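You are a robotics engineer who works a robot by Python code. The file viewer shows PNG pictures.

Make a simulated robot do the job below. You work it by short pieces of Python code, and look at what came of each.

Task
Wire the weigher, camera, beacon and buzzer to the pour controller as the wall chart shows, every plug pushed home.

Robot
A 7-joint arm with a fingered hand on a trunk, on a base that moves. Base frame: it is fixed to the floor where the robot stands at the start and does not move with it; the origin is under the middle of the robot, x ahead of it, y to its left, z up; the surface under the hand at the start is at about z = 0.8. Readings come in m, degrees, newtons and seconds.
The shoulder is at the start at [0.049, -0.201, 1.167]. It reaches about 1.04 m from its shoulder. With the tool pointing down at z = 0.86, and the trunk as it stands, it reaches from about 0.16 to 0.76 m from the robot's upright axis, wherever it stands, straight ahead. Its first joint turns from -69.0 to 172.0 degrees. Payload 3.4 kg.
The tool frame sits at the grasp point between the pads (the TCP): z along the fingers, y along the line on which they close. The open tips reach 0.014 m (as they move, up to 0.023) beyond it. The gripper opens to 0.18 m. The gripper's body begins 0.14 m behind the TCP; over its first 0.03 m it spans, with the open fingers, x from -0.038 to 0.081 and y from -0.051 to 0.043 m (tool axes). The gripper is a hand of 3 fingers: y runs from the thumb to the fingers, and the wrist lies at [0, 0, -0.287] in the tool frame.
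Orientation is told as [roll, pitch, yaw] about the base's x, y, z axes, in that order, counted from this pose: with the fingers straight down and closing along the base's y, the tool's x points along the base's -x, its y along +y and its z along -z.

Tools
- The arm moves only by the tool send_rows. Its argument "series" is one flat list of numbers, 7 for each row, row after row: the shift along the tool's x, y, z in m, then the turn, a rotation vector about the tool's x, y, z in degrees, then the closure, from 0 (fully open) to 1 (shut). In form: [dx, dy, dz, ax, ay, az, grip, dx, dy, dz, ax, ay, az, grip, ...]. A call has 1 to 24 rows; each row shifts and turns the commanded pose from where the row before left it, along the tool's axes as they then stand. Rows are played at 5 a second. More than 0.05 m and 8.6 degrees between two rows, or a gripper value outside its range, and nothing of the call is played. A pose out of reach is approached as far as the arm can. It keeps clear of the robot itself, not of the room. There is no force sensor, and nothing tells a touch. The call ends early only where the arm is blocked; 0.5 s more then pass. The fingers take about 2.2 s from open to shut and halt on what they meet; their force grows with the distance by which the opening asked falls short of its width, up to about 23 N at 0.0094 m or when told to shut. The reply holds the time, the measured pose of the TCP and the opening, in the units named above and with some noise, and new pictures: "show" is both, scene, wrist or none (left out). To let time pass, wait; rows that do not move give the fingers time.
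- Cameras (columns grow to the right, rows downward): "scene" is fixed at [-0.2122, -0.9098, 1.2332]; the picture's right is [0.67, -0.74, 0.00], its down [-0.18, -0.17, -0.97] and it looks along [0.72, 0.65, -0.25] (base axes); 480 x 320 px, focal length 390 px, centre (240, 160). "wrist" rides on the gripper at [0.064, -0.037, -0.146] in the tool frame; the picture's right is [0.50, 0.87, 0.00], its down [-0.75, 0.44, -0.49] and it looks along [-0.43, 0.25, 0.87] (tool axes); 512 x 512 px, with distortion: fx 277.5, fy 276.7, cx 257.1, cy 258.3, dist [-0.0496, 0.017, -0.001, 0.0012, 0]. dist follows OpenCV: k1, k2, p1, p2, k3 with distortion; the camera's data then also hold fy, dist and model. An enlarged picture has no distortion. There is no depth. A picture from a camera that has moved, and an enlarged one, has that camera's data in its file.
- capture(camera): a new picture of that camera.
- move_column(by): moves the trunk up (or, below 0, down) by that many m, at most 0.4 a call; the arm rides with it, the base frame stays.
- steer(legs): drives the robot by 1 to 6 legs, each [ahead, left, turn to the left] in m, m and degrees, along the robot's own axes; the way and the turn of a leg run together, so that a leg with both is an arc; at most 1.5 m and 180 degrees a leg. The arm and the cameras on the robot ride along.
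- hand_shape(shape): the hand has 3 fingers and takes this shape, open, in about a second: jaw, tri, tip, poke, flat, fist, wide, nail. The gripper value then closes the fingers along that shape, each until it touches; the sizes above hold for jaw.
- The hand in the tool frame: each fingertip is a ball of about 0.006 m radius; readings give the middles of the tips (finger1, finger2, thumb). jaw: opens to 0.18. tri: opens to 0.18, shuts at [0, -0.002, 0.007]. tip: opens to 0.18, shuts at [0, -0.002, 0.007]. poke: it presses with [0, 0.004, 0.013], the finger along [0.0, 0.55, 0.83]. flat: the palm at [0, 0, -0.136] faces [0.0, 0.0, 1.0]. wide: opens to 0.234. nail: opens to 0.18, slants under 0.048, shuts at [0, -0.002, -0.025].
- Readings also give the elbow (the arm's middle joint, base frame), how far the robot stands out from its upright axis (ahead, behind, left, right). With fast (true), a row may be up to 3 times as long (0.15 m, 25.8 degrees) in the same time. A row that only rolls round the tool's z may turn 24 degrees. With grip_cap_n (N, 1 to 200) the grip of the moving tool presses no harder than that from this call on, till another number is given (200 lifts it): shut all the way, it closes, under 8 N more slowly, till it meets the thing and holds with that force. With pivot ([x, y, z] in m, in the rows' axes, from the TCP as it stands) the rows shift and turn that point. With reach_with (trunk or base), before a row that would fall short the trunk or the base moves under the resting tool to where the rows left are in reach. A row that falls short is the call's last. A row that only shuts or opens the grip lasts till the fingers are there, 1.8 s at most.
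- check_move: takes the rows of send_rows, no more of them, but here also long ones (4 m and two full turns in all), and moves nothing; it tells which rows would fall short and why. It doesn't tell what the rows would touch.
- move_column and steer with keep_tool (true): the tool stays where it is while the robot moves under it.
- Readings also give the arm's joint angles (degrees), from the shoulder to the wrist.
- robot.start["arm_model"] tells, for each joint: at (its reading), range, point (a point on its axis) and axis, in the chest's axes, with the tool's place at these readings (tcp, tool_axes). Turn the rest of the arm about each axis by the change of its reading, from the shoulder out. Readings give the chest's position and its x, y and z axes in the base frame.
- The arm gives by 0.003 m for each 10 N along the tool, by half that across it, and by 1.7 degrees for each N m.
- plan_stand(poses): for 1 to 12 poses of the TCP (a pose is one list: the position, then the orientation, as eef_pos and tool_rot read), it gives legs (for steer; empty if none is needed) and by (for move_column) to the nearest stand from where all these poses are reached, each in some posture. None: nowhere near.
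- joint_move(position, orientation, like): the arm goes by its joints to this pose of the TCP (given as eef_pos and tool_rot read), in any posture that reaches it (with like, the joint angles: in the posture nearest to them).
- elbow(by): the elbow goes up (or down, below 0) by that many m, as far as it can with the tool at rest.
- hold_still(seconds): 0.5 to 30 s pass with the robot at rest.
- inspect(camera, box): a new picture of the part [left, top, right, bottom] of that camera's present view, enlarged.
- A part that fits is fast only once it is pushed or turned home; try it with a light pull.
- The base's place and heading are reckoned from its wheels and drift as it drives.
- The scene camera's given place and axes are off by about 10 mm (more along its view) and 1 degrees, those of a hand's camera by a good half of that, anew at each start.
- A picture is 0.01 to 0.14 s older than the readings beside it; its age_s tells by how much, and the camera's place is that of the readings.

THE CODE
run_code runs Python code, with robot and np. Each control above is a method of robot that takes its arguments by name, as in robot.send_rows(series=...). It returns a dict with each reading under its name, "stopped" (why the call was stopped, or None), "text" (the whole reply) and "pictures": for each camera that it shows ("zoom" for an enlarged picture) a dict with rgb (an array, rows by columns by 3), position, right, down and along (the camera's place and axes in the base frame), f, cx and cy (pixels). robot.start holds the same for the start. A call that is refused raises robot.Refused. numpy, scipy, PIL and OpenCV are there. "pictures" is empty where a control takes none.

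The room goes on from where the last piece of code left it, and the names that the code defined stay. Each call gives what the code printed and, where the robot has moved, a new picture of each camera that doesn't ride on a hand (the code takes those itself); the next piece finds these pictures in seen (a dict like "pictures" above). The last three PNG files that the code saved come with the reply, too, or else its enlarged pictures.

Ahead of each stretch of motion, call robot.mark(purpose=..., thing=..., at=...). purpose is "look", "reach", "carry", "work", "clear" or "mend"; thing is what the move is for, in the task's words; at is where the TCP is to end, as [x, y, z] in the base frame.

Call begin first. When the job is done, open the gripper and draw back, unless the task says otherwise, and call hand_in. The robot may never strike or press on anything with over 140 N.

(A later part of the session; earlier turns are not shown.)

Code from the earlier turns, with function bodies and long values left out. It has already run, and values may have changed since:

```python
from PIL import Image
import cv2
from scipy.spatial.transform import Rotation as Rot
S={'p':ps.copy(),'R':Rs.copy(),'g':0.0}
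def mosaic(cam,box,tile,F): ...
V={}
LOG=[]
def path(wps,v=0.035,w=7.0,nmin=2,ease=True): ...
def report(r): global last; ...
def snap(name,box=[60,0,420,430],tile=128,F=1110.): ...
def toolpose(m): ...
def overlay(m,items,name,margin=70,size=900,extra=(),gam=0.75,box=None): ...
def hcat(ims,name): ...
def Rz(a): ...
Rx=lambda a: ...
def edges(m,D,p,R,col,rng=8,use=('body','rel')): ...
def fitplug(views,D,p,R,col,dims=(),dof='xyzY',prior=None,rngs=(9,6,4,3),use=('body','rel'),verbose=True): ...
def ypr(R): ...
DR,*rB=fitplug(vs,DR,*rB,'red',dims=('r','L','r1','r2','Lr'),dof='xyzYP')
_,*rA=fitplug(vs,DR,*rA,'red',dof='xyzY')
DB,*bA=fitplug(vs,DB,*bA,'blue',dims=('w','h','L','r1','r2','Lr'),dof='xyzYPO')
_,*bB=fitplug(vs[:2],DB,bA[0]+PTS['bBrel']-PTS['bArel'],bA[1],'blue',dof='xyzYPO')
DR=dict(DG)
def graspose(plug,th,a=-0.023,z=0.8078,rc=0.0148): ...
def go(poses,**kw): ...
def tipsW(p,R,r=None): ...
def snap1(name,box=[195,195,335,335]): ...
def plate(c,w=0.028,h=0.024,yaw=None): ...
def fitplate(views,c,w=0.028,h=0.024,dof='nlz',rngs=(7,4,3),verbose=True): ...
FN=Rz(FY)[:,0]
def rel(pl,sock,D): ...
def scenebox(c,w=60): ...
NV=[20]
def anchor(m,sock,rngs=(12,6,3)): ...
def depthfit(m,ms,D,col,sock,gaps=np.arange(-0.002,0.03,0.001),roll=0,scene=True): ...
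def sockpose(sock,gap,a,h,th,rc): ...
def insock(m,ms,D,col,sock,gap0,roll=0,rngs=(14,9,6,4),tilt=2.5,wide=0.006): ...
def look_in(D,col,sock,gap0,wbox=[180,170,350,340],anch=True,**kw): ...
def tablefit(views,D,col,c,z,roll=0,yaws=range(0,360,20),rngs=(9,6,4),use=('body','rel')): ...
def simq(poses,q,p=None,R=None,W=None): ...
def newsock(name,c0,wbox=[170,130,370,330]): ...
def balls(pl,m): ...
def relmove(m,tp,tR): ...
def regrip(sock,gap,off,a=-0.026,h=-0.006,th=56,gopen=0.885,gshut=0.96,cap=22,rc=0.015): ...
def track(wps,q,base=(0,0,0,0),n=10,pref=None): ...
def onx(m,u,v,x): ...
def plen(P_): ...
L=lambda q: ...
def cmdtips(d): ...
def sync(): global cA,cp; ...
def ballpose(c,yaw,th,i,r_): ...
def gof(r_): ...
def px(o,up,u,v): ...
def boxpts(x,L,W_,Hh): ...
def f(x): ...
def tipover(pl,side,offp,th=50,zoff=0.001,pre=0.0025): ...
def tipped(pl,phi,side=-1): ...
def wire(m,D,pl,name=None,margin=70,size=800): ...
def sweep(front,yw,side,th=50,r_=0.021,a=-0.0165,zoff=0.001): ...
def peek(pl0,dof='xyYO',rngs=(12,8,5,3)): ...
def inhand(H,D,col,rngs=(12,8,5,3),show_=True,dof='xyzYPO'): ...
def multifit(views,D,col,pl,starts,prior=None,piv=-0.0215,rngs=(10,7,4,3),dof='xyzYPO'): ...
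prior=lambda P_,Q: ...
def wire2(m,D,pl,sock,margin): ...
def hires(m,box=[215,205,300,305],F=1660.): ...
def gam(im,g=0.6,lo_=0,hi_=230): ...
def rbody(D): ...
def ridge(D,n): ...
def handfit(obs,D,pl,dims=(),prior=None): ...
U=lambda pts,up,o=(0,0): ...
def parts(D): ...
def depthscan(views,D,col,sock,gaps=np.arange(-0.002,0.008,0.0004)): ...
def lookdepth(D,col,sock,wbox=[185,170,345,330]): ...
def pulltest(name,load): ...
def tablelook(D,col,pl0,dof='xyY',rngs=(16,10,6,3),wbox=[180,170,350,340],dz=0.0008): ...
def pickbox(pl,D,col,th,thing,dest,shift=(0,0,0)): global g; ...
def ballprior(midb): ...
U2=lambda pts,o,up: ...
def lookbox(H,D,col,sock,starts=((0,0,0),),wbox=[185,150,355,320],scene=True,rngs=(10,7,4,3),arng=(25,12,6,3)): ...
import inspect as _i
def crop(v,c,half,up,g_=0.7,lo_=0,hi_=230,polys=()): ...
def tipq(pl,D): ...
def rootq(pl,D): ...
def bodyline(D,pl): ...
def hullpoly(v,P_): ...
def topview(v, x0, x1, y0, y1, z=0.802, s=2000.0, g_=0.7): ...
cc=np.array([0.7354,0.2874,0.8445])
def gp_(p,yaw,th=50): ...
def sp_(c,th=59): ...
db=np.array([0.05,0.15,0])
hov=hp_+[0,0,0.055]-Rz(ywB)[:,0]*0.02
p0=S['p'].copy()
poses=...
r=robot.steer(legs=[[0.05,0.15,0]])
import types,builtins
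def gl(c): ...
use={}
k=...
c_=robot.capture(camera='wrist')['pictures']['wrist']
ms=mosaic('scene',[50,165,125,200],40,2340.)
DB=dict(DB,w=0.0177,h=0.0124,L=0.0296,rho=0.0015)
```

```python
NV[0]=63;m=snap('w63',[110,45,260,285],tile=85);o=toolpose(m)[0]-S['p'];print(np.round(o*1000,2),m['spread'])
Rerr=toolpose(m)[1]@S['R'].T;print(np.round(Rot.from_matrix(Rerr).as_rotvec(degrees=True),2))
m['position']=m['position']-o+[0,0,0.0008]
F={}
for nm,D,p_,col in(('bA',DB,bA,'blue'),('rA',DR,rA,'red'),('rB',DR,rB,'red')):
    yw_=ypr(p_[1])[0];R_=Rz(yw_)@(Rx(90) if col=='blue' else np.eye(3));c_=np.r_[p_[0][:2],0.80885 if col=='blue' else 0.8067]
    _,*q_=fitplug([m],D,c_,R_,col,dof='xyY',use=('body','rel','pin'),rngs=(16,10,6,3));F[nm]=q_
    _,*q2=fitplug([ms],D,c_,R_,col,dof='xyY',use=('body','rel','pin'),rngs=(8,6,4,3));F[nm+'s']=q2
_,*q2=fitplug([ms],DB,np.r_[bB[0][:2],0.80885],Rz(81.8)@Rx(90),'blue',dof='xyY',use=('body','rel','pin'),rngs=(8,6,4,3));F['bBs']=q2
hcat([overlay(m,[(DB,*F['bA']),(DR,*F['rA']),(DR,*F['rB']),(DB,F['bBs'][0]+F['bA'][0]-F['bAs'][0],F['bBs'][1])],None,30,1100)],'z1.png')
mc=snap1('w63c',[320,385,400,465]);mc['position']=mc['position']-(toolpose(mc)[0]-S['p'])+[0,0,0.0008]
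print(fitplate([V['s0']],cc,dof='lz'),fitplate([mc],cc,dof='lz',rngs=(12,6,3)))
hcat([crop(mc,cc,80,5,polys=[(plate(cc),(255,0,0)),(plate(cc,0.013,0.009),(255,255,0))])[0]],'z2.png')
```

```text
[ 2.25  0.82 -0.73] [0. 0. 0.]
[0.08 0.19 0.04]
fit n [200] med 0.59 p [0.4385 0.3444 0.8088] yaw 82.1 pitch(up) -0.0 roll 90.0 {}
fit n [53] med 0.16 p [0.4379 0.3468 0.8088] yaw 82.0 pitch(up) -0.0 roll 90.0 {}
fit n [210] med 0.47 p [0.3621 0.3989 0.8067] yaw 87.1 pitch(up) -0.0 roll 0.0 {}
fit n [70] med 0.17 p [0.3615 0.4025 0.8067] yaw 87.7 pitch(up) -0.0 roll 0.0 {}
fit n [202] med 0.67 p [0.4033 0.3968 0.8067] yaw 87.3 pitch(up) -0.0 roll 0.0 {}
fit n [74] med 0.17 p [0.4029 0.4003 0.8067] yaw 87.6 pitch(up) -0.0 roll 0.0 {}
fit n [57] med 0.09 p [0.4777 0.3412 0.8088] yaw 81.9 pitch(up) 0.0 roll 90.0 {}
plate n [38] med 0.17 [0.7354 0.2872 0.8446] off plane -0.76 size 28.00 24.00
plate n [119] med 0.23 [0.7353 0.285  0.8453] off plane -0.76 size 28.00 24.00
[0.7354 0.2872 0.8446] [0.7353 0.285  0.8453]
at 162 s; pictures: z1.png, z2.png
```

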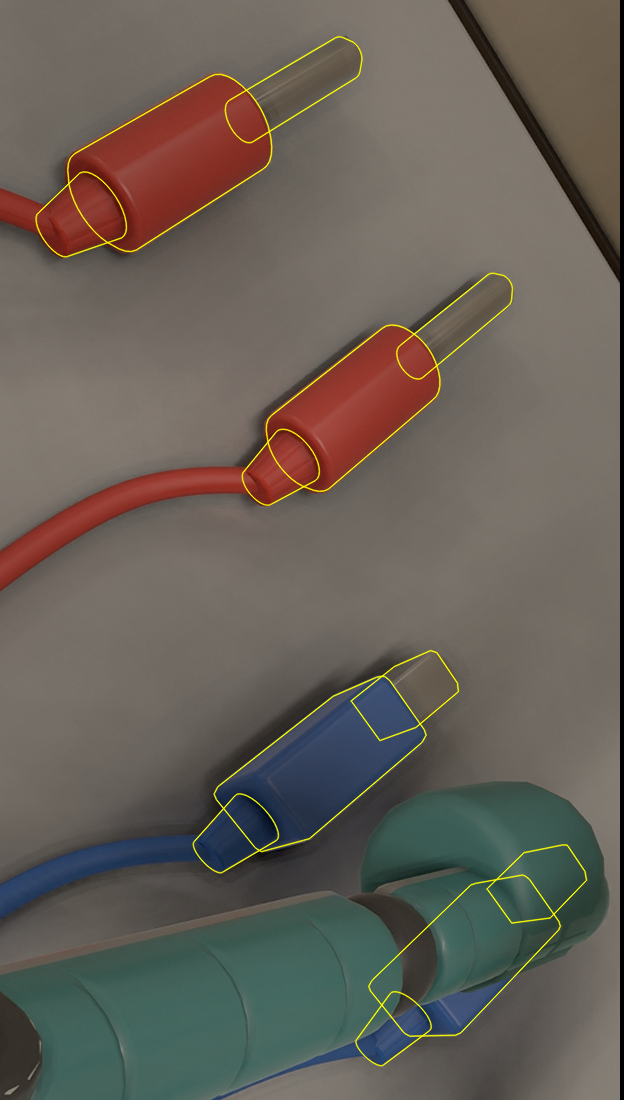

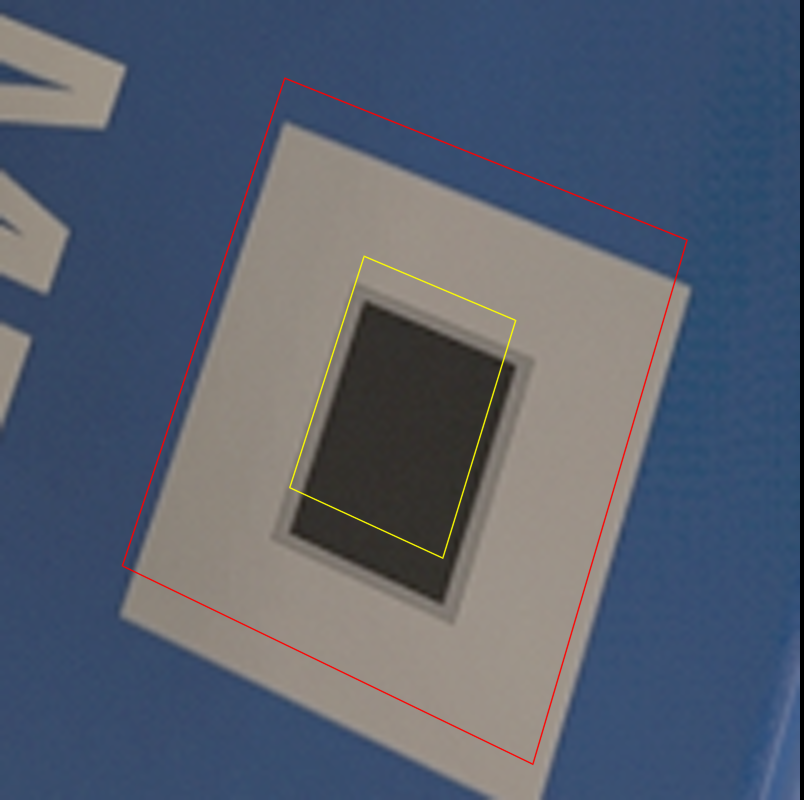

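```python
plB=[np.array([0.4783,0.3388,0.80885]),Rz(82)@Rx(90)];atB=sweep(plB[0],82,-1,a=-0.018)
w0=atB(-0.0235,0.019)
robot.mark(purpose='reach',thing='blue plug',at=w0[0].tolist())
r=go(path([(w0[0]+[0,0,0.018],w0[1],w0[2]),w0],v=0.015))
pl,m=tablelook(DB,'blue',plB);wire(m,DB,pl,'z1.png')
tw=tipsW(S['p'],S['R']);print(np.round((tw-pl[0])@Rz(82)*1000,1))
```

```text
t 164.1 pos [0.4773, 0.3219, 0.8322] err mm [ 0.6 -0.2  1.5] rot err [ 0.24  0.24 -0.17] w 0.0272 stopped None
  tips [[0.0176, 0.0097, 0.0065], [-0.0172, 0.0094, 0.0067], [0.0, -0.0202, 0.0082]] q [98.6, 27.4, -118.8, 110.4, 75.4, -13.6, 68.4] elbow [0.3108, -0.2019, 1.1721] chest [-0.0604, 0.1493, 1.1688]
view 64 tool-cmd [-0.2 -0.1  0.8]
fit n [189] med 0.28 p [0.48   0.3381 0.8088] yaw 81.8 pitch(up) -0.0 roll 90.0 {}
z1.png origin 57 162 up 2.1
[[  1.6   1.4  33. ]
 [-17.7 -15.7   9.7]
 [-16.5  18.5   8.8]]
at 164 s; pictures: scene, z1.png
```

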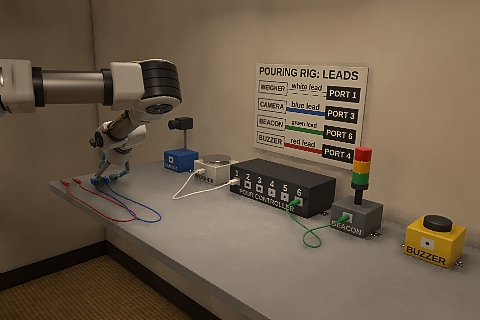

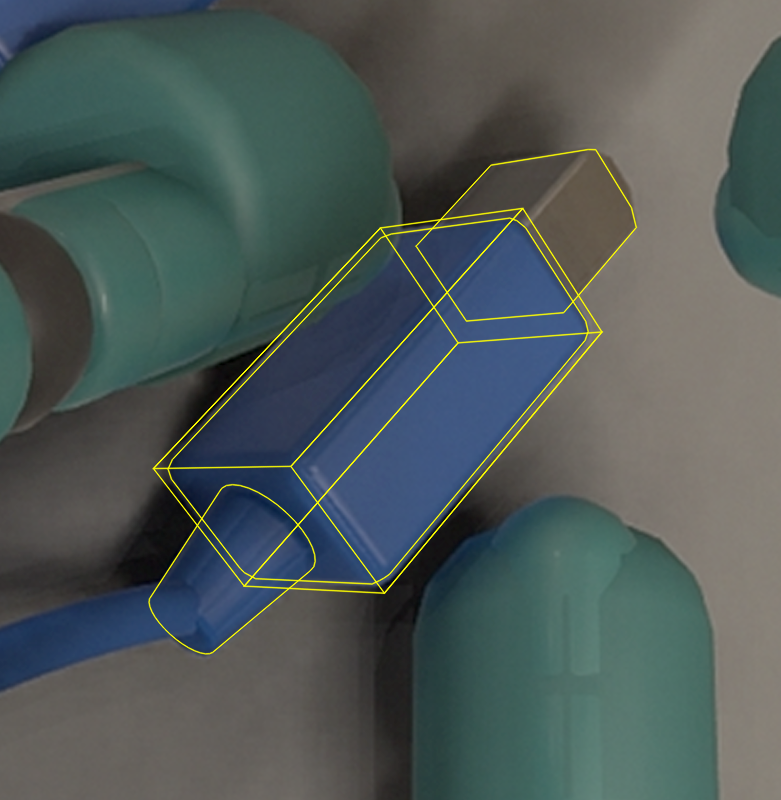

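```python
plB=pl;atB=sweep(plB[0],81.8,-1,a=-0.018)
SW=[(-0.021,0.0135),(-0.018,0.014),(-0.0152,0.0162),(-0.013,0.0178),(-0.010,0.0192),(-0.007,0.0198),(-0.004,0.020),(-0.0015,0.0198)]
poses=path([atB(-0.023,0.016)]+[atB(*a) for a in SW],v=0.002);print(len(poses))
robot.mark(purpose='work',thing='lay the blue plug on its broad side',at=poses[-1][0].tolist())
r=go(poses)
pl0=list(tipped(plB,90,-1));pl0[0][2]=0.8062
NV[0]+=1;m=snap1('w%d'%NV[0],[180,170,350,340]);o=toolpose(m)[0]-S['p'];m['position']=m['position']-o+[0,0,0.0008]
ms=mosaic('scene',scenebox(pl0[0]),60,2340.)
hcat([wire(m,DB,pl0),overlay(ms,[(DB,*pl0)],None,60,700)],'z1.png')
```

```text
17
t 167.9 pos [0.5006, 0.3176, 0.83] err mm [ 0.4 -0.6 -1.5] rot err [0.25 0.24 0.03] w 0.0272 stopped None
  tips [[0.0176, 0.0097, 0.0065], [-0.0172, 0.0094, 0.0067], [0.0, -0.0202, 0.0082]] q [98.6, 26.8, -116.0, 106.5, 90.2, -15.7, 54.3] elbow [0.3143, -0.1965, 1.171] chest [-0.0589, 0.1497, 1.1676]
at 168 s; pictures: scene, z1.png
```

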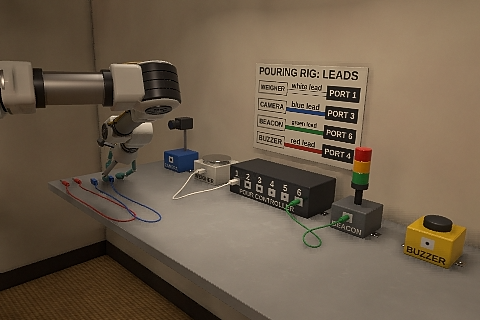

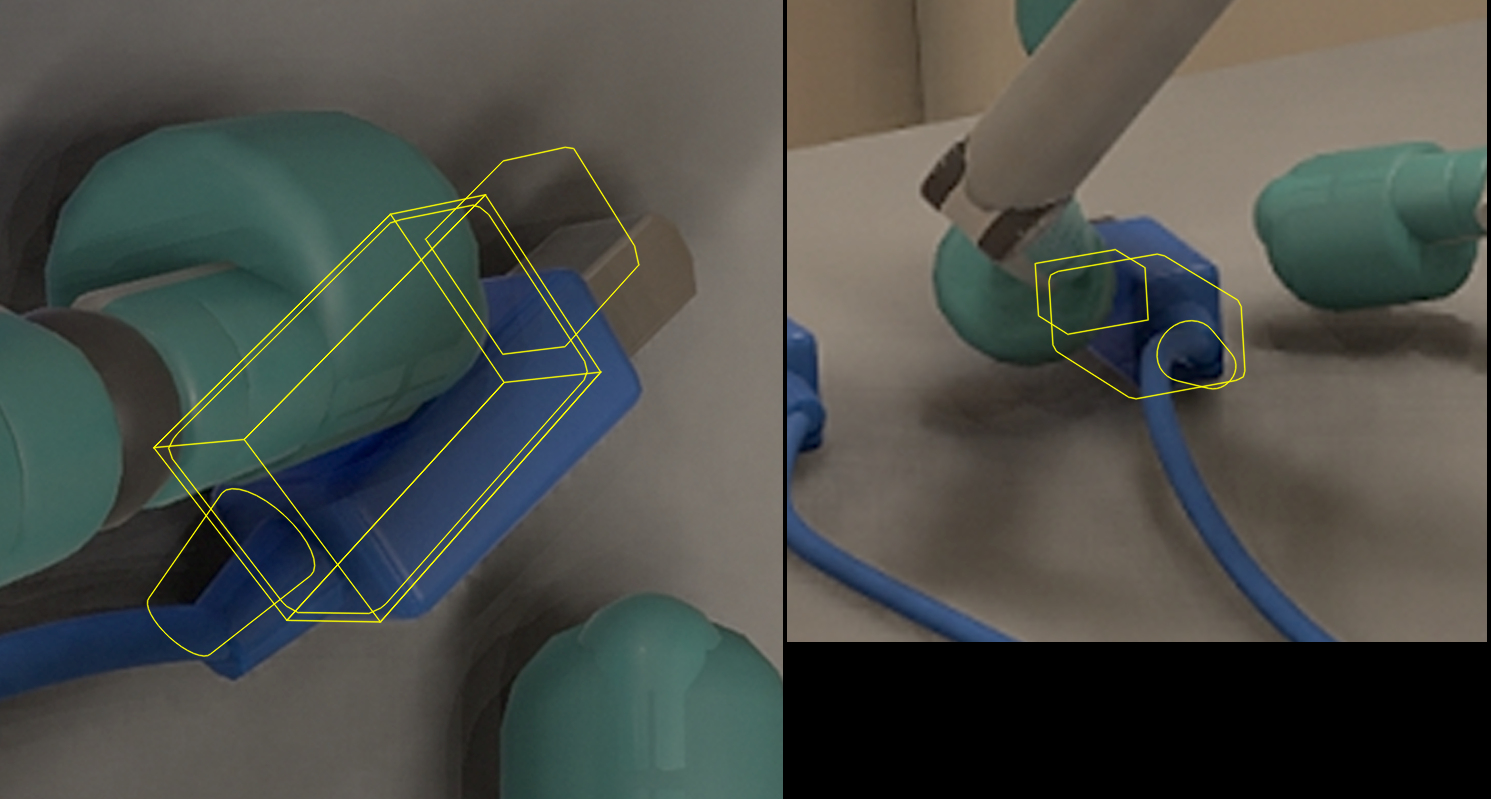

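```python
st=[plB[0]+Rz(82)@[0,-0.0135,0],Rz(80)@Rx(90)]
pl=multifit([m],DB,'blue',st,[(0,0,0),(-6,0,0),(0,0,10),(-6,0,10)],rngs=(16,10,6,3),dof='xyzYO')
_,*pl_=fitplug([m],DB,np.r_[pl[0][:2],0.80885],Rz(ypr(pl[1])[0])@Rx(90),'blue',dof='xyY',use=('body','rel','pin'),rngs=(10,6,3))
_,*pls=fitplug([ms],DB,pl_[0]+[-0.0006,0.0024,0],pl_[1],'blue',dof='xyYO',use=('body','rel','pin'),rngs=(6,4,3))
tw=tipsW(S['p'],S['R']);print(np.round((tw-np.r_[pl_[0][:2],0.8])@Rz(ypr(pl_[1])[0])*1000,1))
hcat([wire(m,DB,pl_),overlay(ms,[(DB,*pls)],None,60,700)],'z1.png')
ms2=mosaic('scene',[60,160,170,230],60,2340.);hcat([cv2.resize(gam(ms2['rgb'].astype(float),0.7),None,fx=2,fy=2,interpolation=cv2.INTER_CUBIC)],'z2.png')
```

```text
n 39 [0.4953 0.3368 0.8067] [85.7 -0.5 73. ]
  n 36 [0.5015 0.3448 0.7943] [77.5 -5.3 68.6]
  n 28 [0.4941 0.3346 0.8097] [81.8 -0.4 64.8]
  n 27 [0.5245 0.3774 0.7493] [76.5 -5.4 91.6]
fit n [78] med 0.61 p [0.4959 0.3355 0.8088] yaw 83.1 pitch(up) -0.0 roll 90.0 {}
fit n [26] med 0.1 p [0.4968 0.3378 0.8088] yaw 78.4 pitch(up) -0.1 roll 90.6 {}
[[  1.3  -6.3  42.7]
 [-18.4 -23.   19.4]
 [-16.5  11.2  18.5]]
at 168 s; pictures: z1.png, z2.png
```

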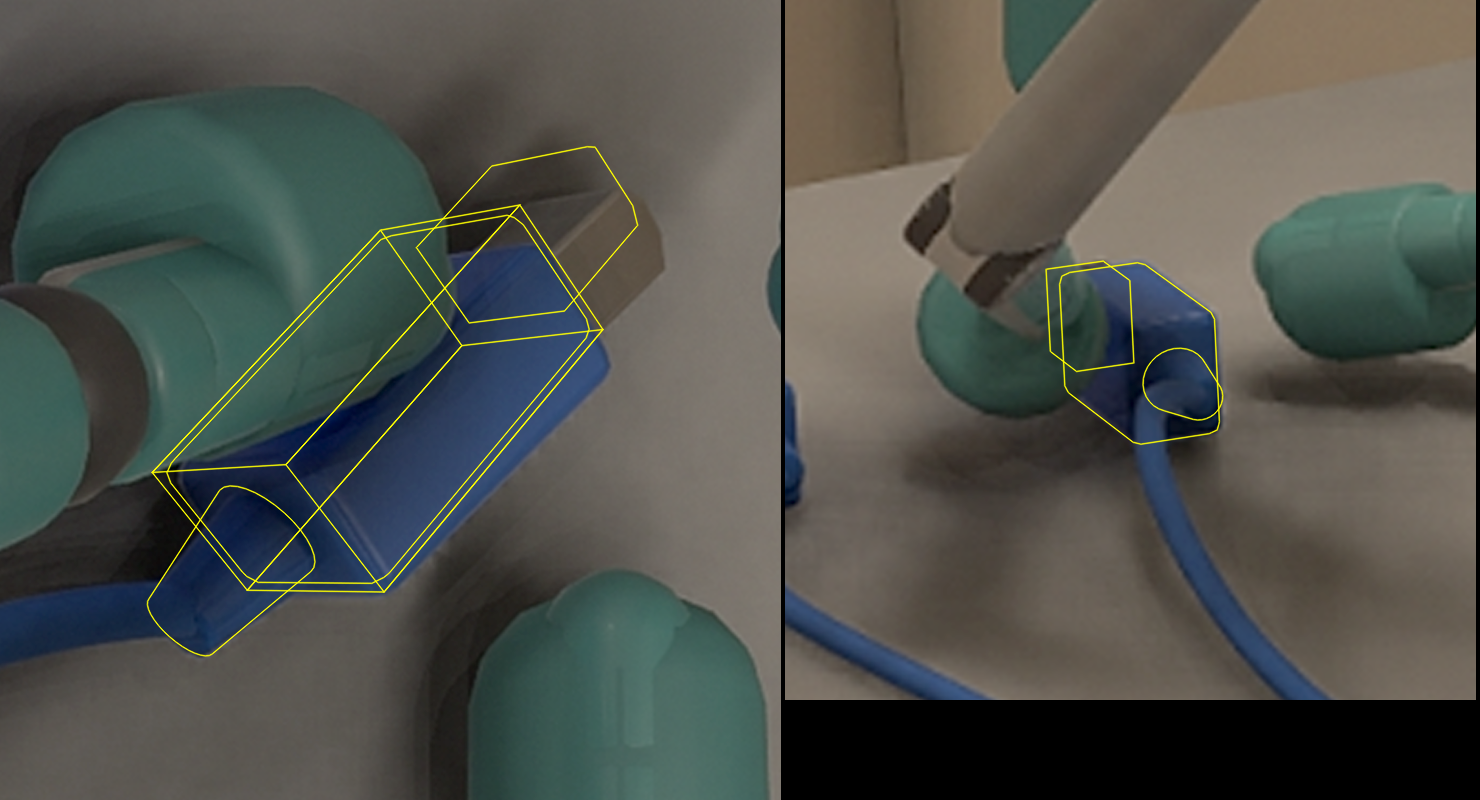

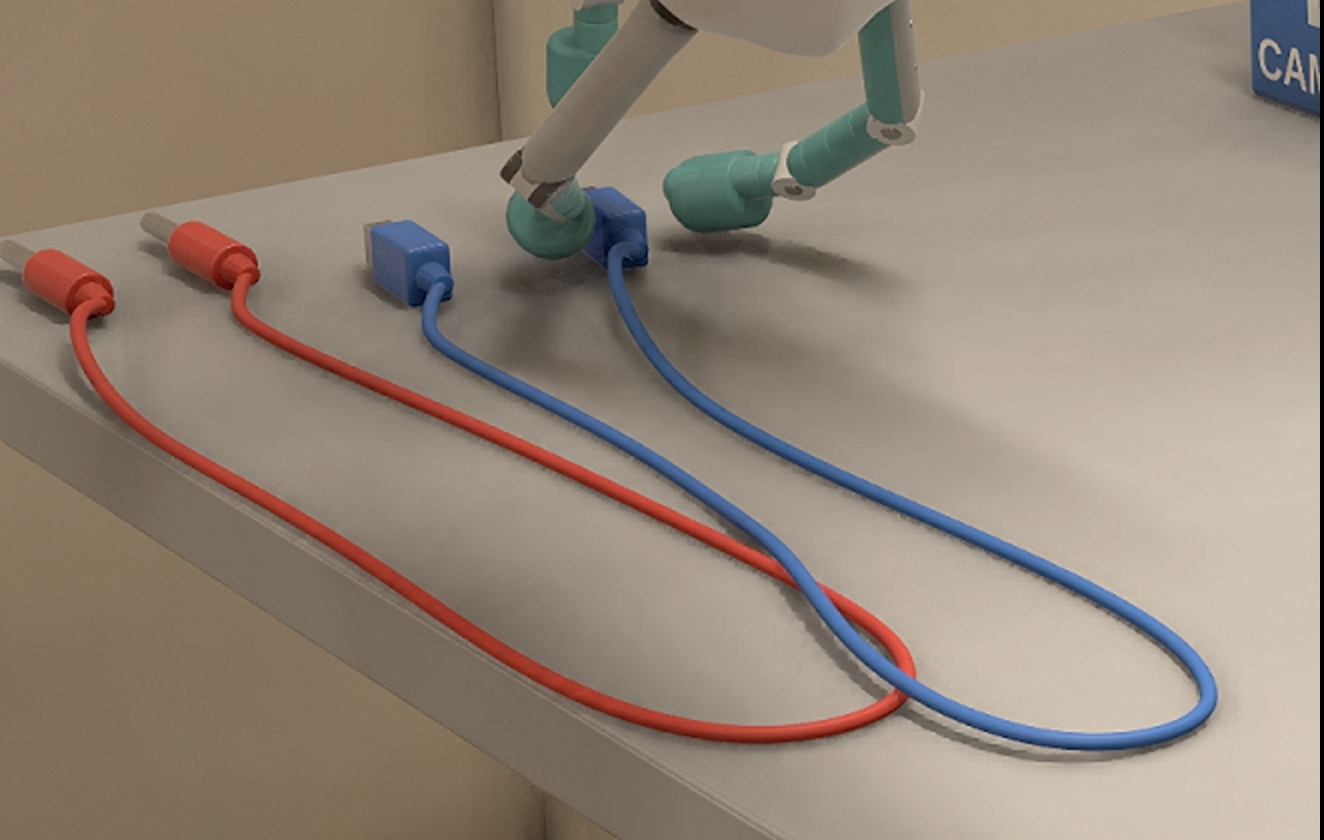

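```python
print(np.round(o*1000,2))
for L_ in LOG:
    if 95<L_['clock']<140 and L_['eef_pos'][2]<0.85: print(L_['clock'],L_['eef_pos'],L_['tool_rot'],L_['gripper_width'])
ims=[]
for k_ in('w42','w43','w44','w45','w46','w47','w48','w49','w50','w57'):
    im=cv2.resize(gam(V[k_]['rgb'].astype(float),0.8),(380,380));cv2.putText(im,k_,(5,20),0,0.7,(255,255,0));ims.append(im);print(k_,V[k_].get('cmd',[None])[0])
Image.fromarray(np.vstack([np.hstack(ims[:5]),np.hstack(ims[5:])])).save('z1.png')
```

```text
[-0.94  0.3  -0.69]
98.1 [0.3933, -0.1394, 0.8466] [30.9, 41.7, -80.7] 0.0282
99.9 [0.3734, -0.1283, 0.8303] [31.1, 41.6, -84.3] 0.0118
102.4 [0.3823, -0.1349, 0.8304] [31.0, 41.6, -84.5] 0.0123
106.0 [0.4007, -0.1417, 0.8355] [30.8, 41.7, -81.4] 0.0277
108.6 [0.3935, -0.1422, 0.8308] [30.9, 41.4, -96.1] 0.0277
109.8 [0.3847, -0.1329, 0.8316] [30.9, 41.4, -96.1] 0.0277
111.9 [0.3827, -0.1411, 0.8162] [32.5, 43.0, -92.7] 0.0209
113.5 [0.3831, -0.1411, 0.8297] [32.5, 43.0, -92.8] 0.0218
114.6 [0.3831, -0.1411, 0.8296] [32.5, 43.0, -92.8] 0.017
135.2 [0.3407, -0.0872, 0.8374] [30.9, 41.6, 20.4] 0.0314
137.1 [0.3373, -0.0848, 0.8164] [30.7, 41.7, 20.3] 0.0214
138.7 [0.3484, -0.0837, 0.8253] [30.9, 41.6, 20.4] 0.0224
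w42 [ 0.3713 -0.1276  0.8516]
w43 [ 0.3939 -0.1404  0.8464]
w44 [ 0.3734 -0.1284  0.8281]
w45 [ 0.3823 -0.135   0.8288]
w46 [ 0.4009 -0.1429  0.8342]
w47 [ 0.3926 -0.1425  0.8295]
w48 [ 0.3849 -0.134   0.8315]
w49 [ 0.3844 -0.1416  0.8289]
w50 [ 0.3844 -0.1416  0.8289]
w57 [ 0.3405 -0.087   0.8369]
at 168 s; pictures: z1.png
```

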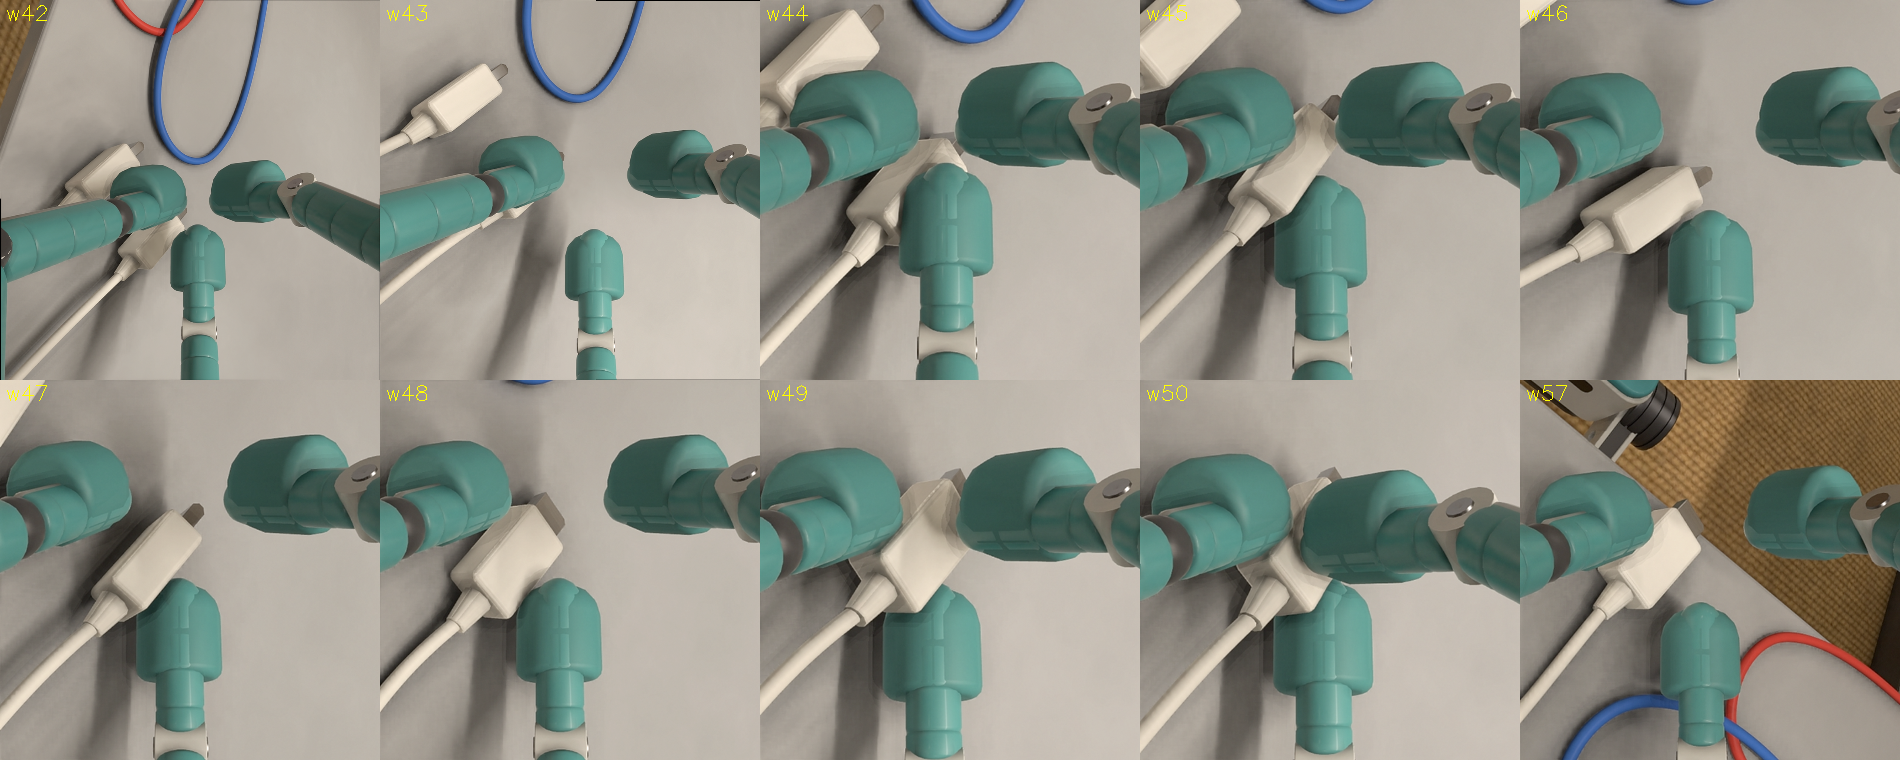

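```python
pl=multifit([m],DB,'blue',[np.array([0.4975,0.3354,0.80885]),Rz(78)@Rx(90)],[(0,0,0),(-3,0,0),(2,0,0)],rngs=(8,5,3),dof='xyY')
plB=pl;ywB=ypr(pl[1])[0];atB=sweep(plB[0],ywB,+1,a=-0.018,zoff=0.0)
w0=atB(-0.0215,0.0145)
robot.mark(purpose='mend',thing='lay the blue plug on its broad side',at=w0[0].tolist())
r=go(path([w0],v=0.004,w=2))
pl,m=tablelook(DB,'blue',plB,dz=0);_,*plz=fitplug([m],DB,*pl,'blue',dof='xyzY',use=('body','rel','pin'),rngs=(4,3))
ms=mosaic('scene',scenebox(pl[0]),60,2340.);_,*pls=fitplug([ms],DB,pl[0]+[-0.0006,0.0024,0],pl[1],'blue',dof='xyY',use=('body','rel','pin'),rngs=(6,4,3))
hcat([wire(m,DB,pl),overlay(ms,[(DB,*pls)],None,60,700)],'z1.png')
tw=tipsW(S['p'],S['R']);print(np.round((tw-np.r_[pl[0][:2],0.8])@Rz(ypr(pl[1])[0])*1000,1))
```

```text
n 119 [0.4995 0.3353 0.8088] [78.2 -0.  90. ]
  n 112 [0.4992 0.3351 0.8096] [78.3  2.  90. ]
  n 42 [0.4974 0.3361 0.8077] [80.7 -3.  90. ]
t 169.6 pos [0.4931, 0.3184, 0.8275] err mm [-0.3 -1.   0.3] rot err [ 0.06 -0.23  0.08] w 0.0272 stopped None
  tips [[0.0176, 0.0097, 0.0065], [-0.0172, 0.0094, 0.0067], [0.0, -0.0202, 0.0082]] q [94.1, 29.0, -114.2, 109.5, 67.1, -17.6, 74.8] elbow [0.3067, -0.2078, 1.143] chest [-0.059, 0.1497, 1.1676]
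view 66 tool-cmd [ 0.4 -0.6 -0.3]
fit n [192] med 0.53 p [0.4984 0.3344 0.8088] yaw 77.8 pitch(up) -0.0 roll 90.0 {}
fit n [196] med 0.42 p [0.4978 0.3338 0.8097] yaw 77.8 pitch(up) -0.0 roll 90.0 {}
fit n [42] med 0.15 p [0.4971 0.3378 0.8088] yaw 77.9 pitch(up) -0.0 roll 90.0 {}
[[  2.2   2.2  38.4]
 [-17.  -15.   15.1]
 [-16.   19.2  14.2]]
at 170 s; pictures: scene, z1.png
```

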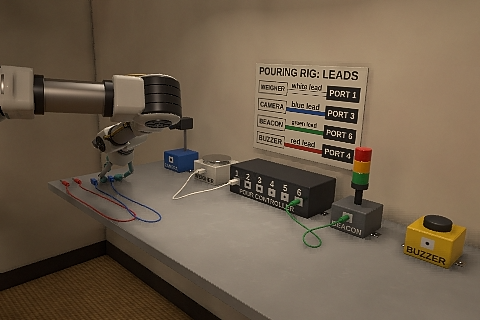

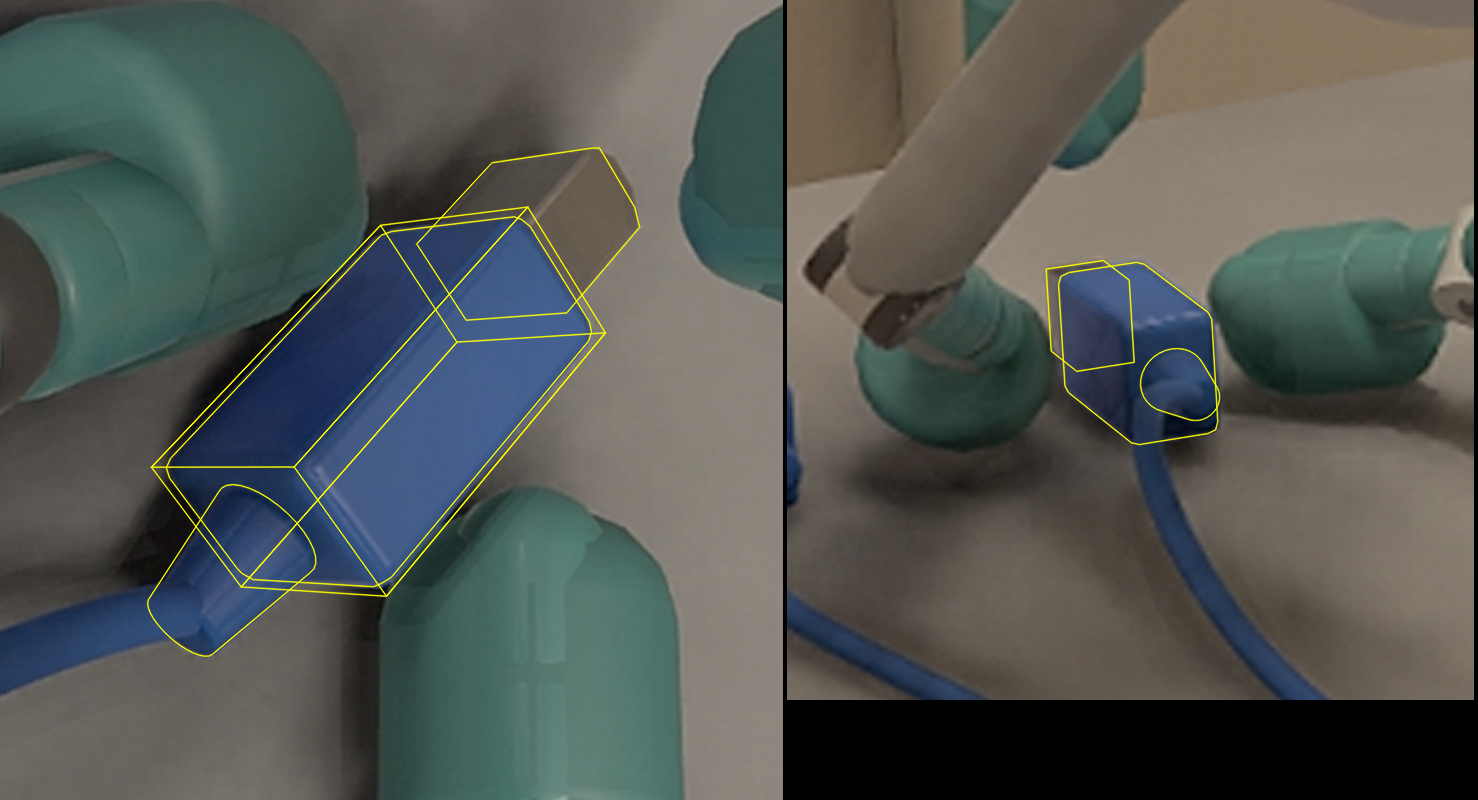

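```python
plB=pl;ywB=77.8;atB=sweep(plB[0]-[0.0003,0.0003,0],ywB,+1,a=-0.017,zoff=-0.0005)
def arc(phi,s0=14.6,k_=3.0):
    f_=np.radians(phi);s_=s0-k_*f_;return ((-18.4*np.cos(f_)+s_*np.sin(f_))/1000,(18.4*np.sin(f_)+s_*np.cos(f_))/1000)
poses=[atB(-0.0205,0.0135),atB(-0.0195,0.0137)]+[atB(*arc(f_)) for f_ in(0,4,8,12,16,20,24,27)]
robot.mark(purpose='mend',thing='lay the blue plug on its broad side',at=atB(*arc(55))[0].tolist())
r=go(poses)
def peekB(pl0,phis,side):
    NV[0]+=1;m=snap1('w%d'%NV[0],[180,170,350,340]);o=toolpose(m)[0]-S['p'];m['position']=m['position']-o+[0,0,-0.0005];print(np.round(o*1000,1))
    ms=mosaic('scene',scenebox(pl0[0]),60,2340.);best=[]
    for ph in phis:
        q_=tipped(pl0,ph,side)
        try: _,*q_=fitplug([m],DB,*q_,'blue',dof='xyzYO',use=('body','rel','pin'),rngs=(12,8,5,3),verbose=False)
        except Exception: continue
        n_=sum(e[6] for e in edges(m,DB,*q_,'blue',1.3,('body','rel','pin')));best.append((n_,q_));print(ph,round(n_),q_[0],np.round(ypr(q_[1]),1))
    q_=max(best,key=lambda t:t[0])[1];hcat([wire(m,DB,q_),overlay(ms,[(DB,q_[0]+[-0.001,0.003,0],q_[1])],None,60,700)],'z1.png');return q_,m
pl,m=peekB(plB,(0,15,28,60,90),1)
```

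```text
t 172.0 pos [0.4799, 0.3224, 0.8339] err mm [-1.3  0.8  0.6] rot err [ 0.15 -0.18 -0.14] w 0.0272 stopped None
  tips [[0.0176, 0.0097, 0.0065], [-0.0172, 0.0094, 0.0067], [0.0, -0.0202, 0.0082]] q [92.1, 30.4, -111.7, 112.2, 61.9, -20.5, 79.0] elbow [0.304, -0.2156, 1.1316] chest [-0.0591, 0.1496, 1.1676]
[-2.  -0.7  0.1]
0 60 [0.4962 0.336  0.8098] [77.6  0.  88.6]
15 154 [0.4936 0.336  0.8095] [77.7  0.  65. ]
28 166 [0.4929 0.3351 0.811 ] [77.2  0.  61. ]
60 31 [0.4863 0.3335 0.8121] [83.3 -0.1 32.5]
90 19 [0.4811 0.3374 0.8065] [ 60.7   1.1 -12.1]
at 172 s; pictures: scene, z1.png
```

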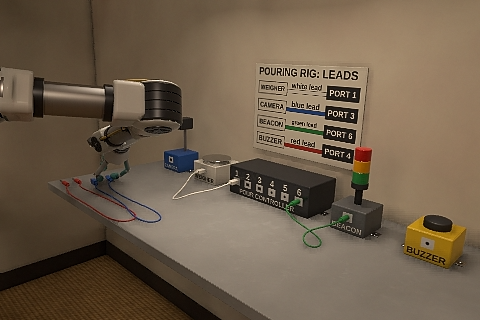

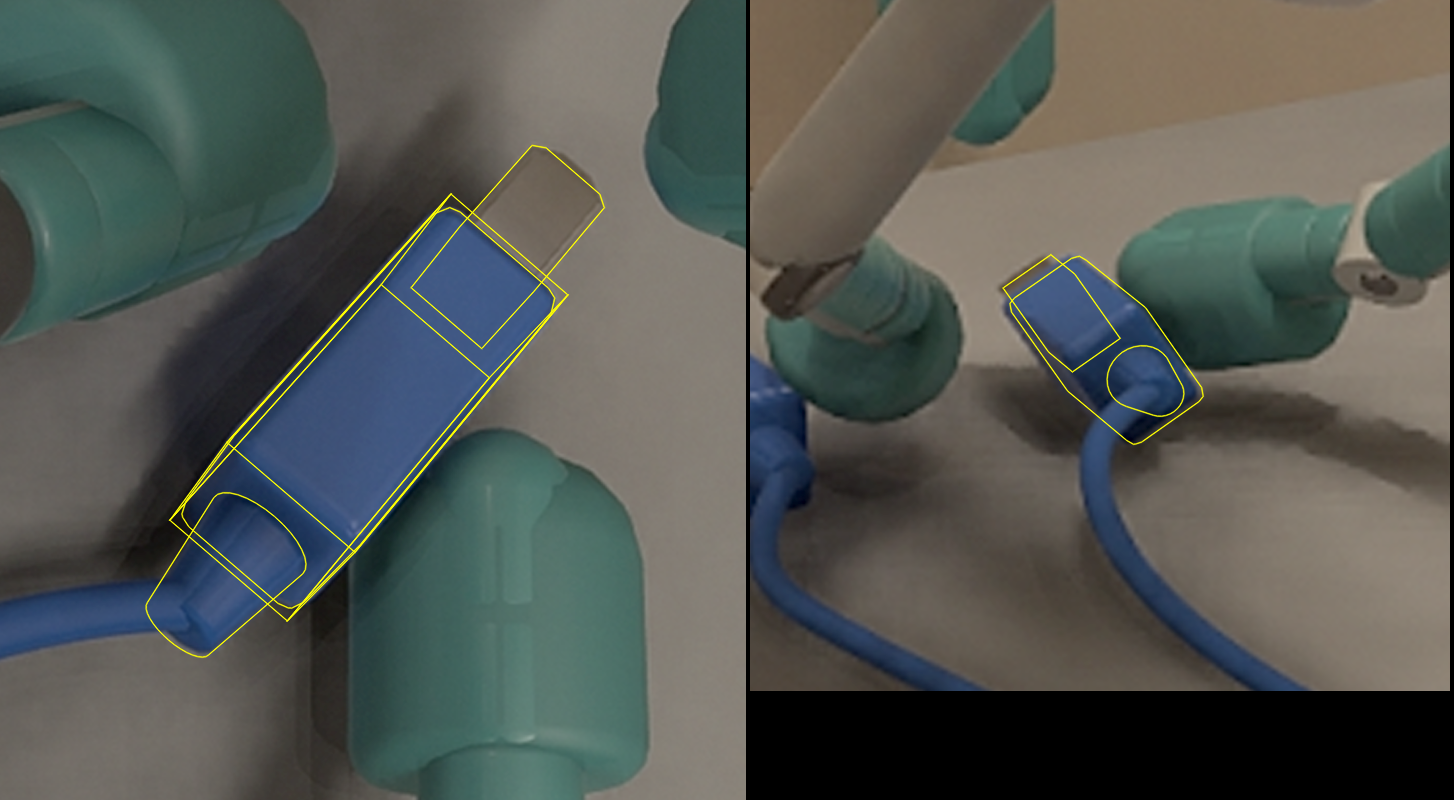

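```python
r=go([atB(*arc(f_)) for f_ in(31,36,41,46,51)])
pl,m=peekB(plB,(45,60,90),1)
```

```text
t 173.5 pos [0.4738, 0.3242, 0.8341] err mm [ 0.5  0.9 -0.9] rot err [ 0.15 -0.18 -0.04] w 0.0272 stopped None
  tips [[0.0176, 0.0097, 0.0065], [-0.0172, 0.0094, 0.0067], [0.0, -0.0202, 0.0082]] q [92.3, 30.5, -112.2, 113.3, 58.9, -20.7, 82.1] elbow [0.302, -0.2169, 1.1347] chest [-0.0589, 0.149, 1.1662]
[ 0.   0.9 -0.9]
45 171 [0.4889 0.3364 0.8096] [75.7  0.  39.6]
60 173 [0.4889 0.3364 0.8096] [75.6 -0.2 39.7]
90 37 [0.4788 0.3331 0.8162] [ 79.1  -0.2 -18.1]
at 174 s; pictures: scene, z1.png
```

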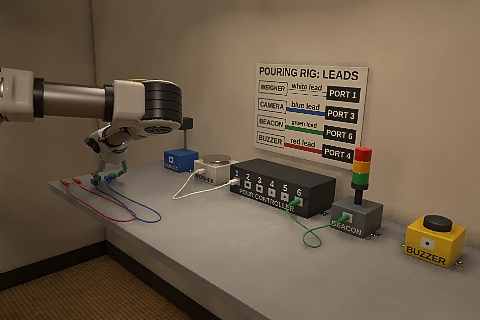

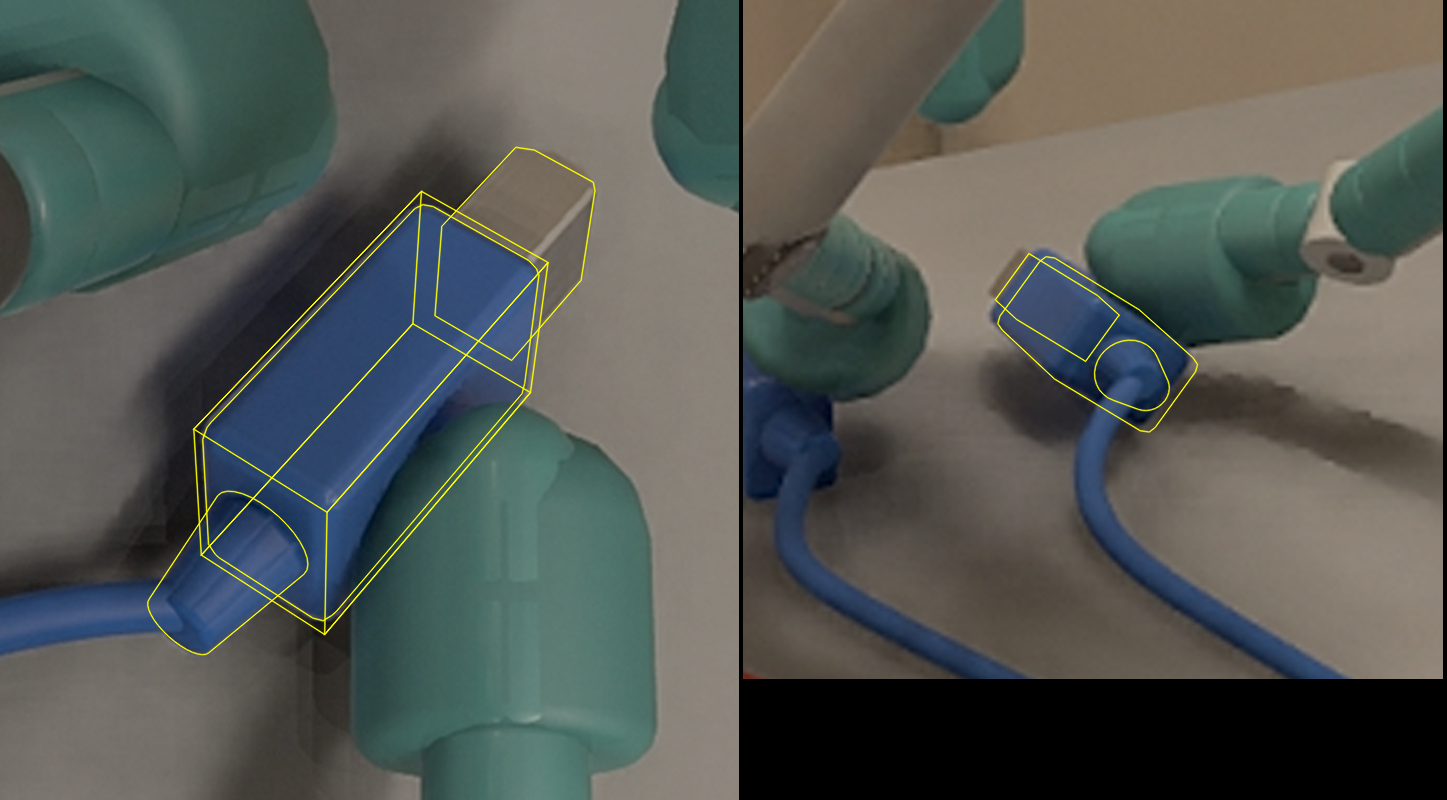

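```python
poses=[atB(*arc(f_,15.6,4.2),r2) for f_,r2 in((57,0.0195),(64,0.018),(71,0.0165),(78,0.016),(84,0.016),(89,0.016))]
r=go(poses)
pl,m=peekB(plB,(70,90),1)
tw=tipsW(S['p'],S['R']);print(np.round((tw-np.r_[pl[0][:2],0.8])@Rz(ypr(pl[1])[0])*1000,1))
```

```text
t 175.6 pos [0.4655, 0.3242, 0.8316] err mm [-0.8  1.   1.8] rot err [ 0.15 -0.18 -0.04] w 0.0179 stopped None
  tips [[0.0123, 0.0067, 0.0065], [-0.0126, 0.0074, 0.0071], [-0.0003, -0.0148, 0.0059]] q [90.6, 31.1, -111.4, 114.2, 56.4, -21.6, 83.3] elbow [0.2995, -0.2215, 1.121] chest [-0.0591, 0.1489, 1.1663]
[-0.9 -0.1 -0. ]
70 30 [0.4796 0.3303 0.818 ] [76.7  0.1  7.1]
90 116 [0.4827 0.3392 0.8068] [73.  -0.1  2.4]
[[ -6.2  12.5  36.4]
 [-18.2  -1.6  19.7]
 [-21.5  23.6  20.2]]
at 176 s; pictures: scene, z1.png
```

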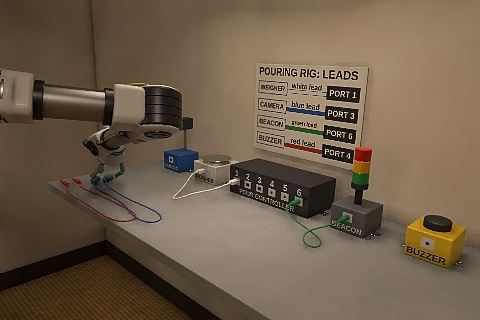

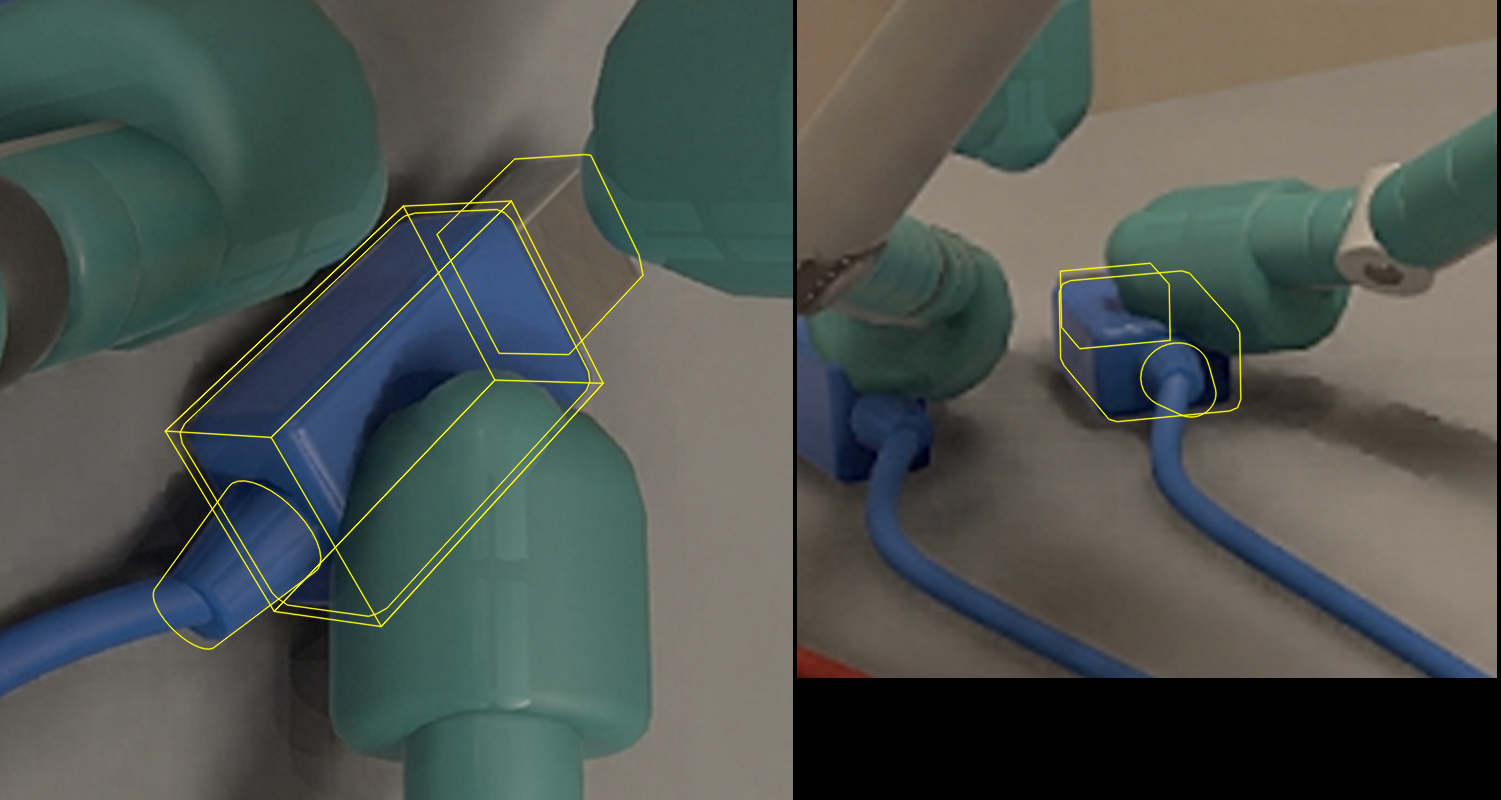

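```python
plF=[np.array([0.4822,0.3388,0.8062]),Rz(73)]
gp,gR=graspose(plF,50,a=-0.0215,z=0.8040,rc=0.0165)
robot.mark(purpose='reach',thing='blue plug',at=gp.tolist())
pre=gp+[0,0,0.0175]
r=go(path([((S['p']+pre)/2+[0,0,0.002],Rot.from_matrix([S['R'],gR]).mean().as_matrix(),gof(0.0185)),(pre,gR,gof(0.022))],v=0.006,w=3))
pl,m=tablelook(DB,'blue',plF,dz=0);_,*plz=fitplug([m],DB,*pl,'blue',dof='xyzYO',use=('body','rel','pin'),rngs=(4,3));wire(m,DB,pl,'z1.png')
D2,*_=fitplug([m],DB,*pl,'blue',dims=('w','L','wp','Lp'),dof='xyY',use=('body','rel','pin'),rngs=(4,3))
```

```text
t 177.2 pos [0.4732, 0.3185, 0.8326] err mm [-2.7  0.5  0.2] rot err [ 0.16 -0.02 -0.  ] w 0.0297 stopped None
  tips [[0.0181, 0.0112, 0.0072], [-0.0191, 0.0114, 0.008], [-0.0001, -0.0211, 0.0073]] q [86.6, 32.3, -107.3, 115.1, 49.5, -26.3, 90.0] elbow [0.2905, -0.2299, 1.1048] chest [-0.059, 0.1489, 1.1662]
view 70 tool-cmd [-2.6  1.  -1.4]
fit n [47] med 0.43 p [0.4866 0.3386 0.8062] yaw 79.0 pitch(up) -0.0 roll 0.0 {}
fit n [53] med 0.56 p [0.4869 0.3387 0.8057] yaw 79.2 pitch(up) 0.0 roll 7.3 {}
z1.png origin 92 146 up 2.015
fit n [57] med 0.51 p [0.4867 0.3389 0.8062] yaw 79.5 pitch(up) -0.0 roll 0.0 {'w': np.float64(17.36), 'L': np.float64(29.91), 'wp': np.float64(11.79), 'Lp': np.float64(12.22)}
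at 177 s; pictures: scene, z1.png
```

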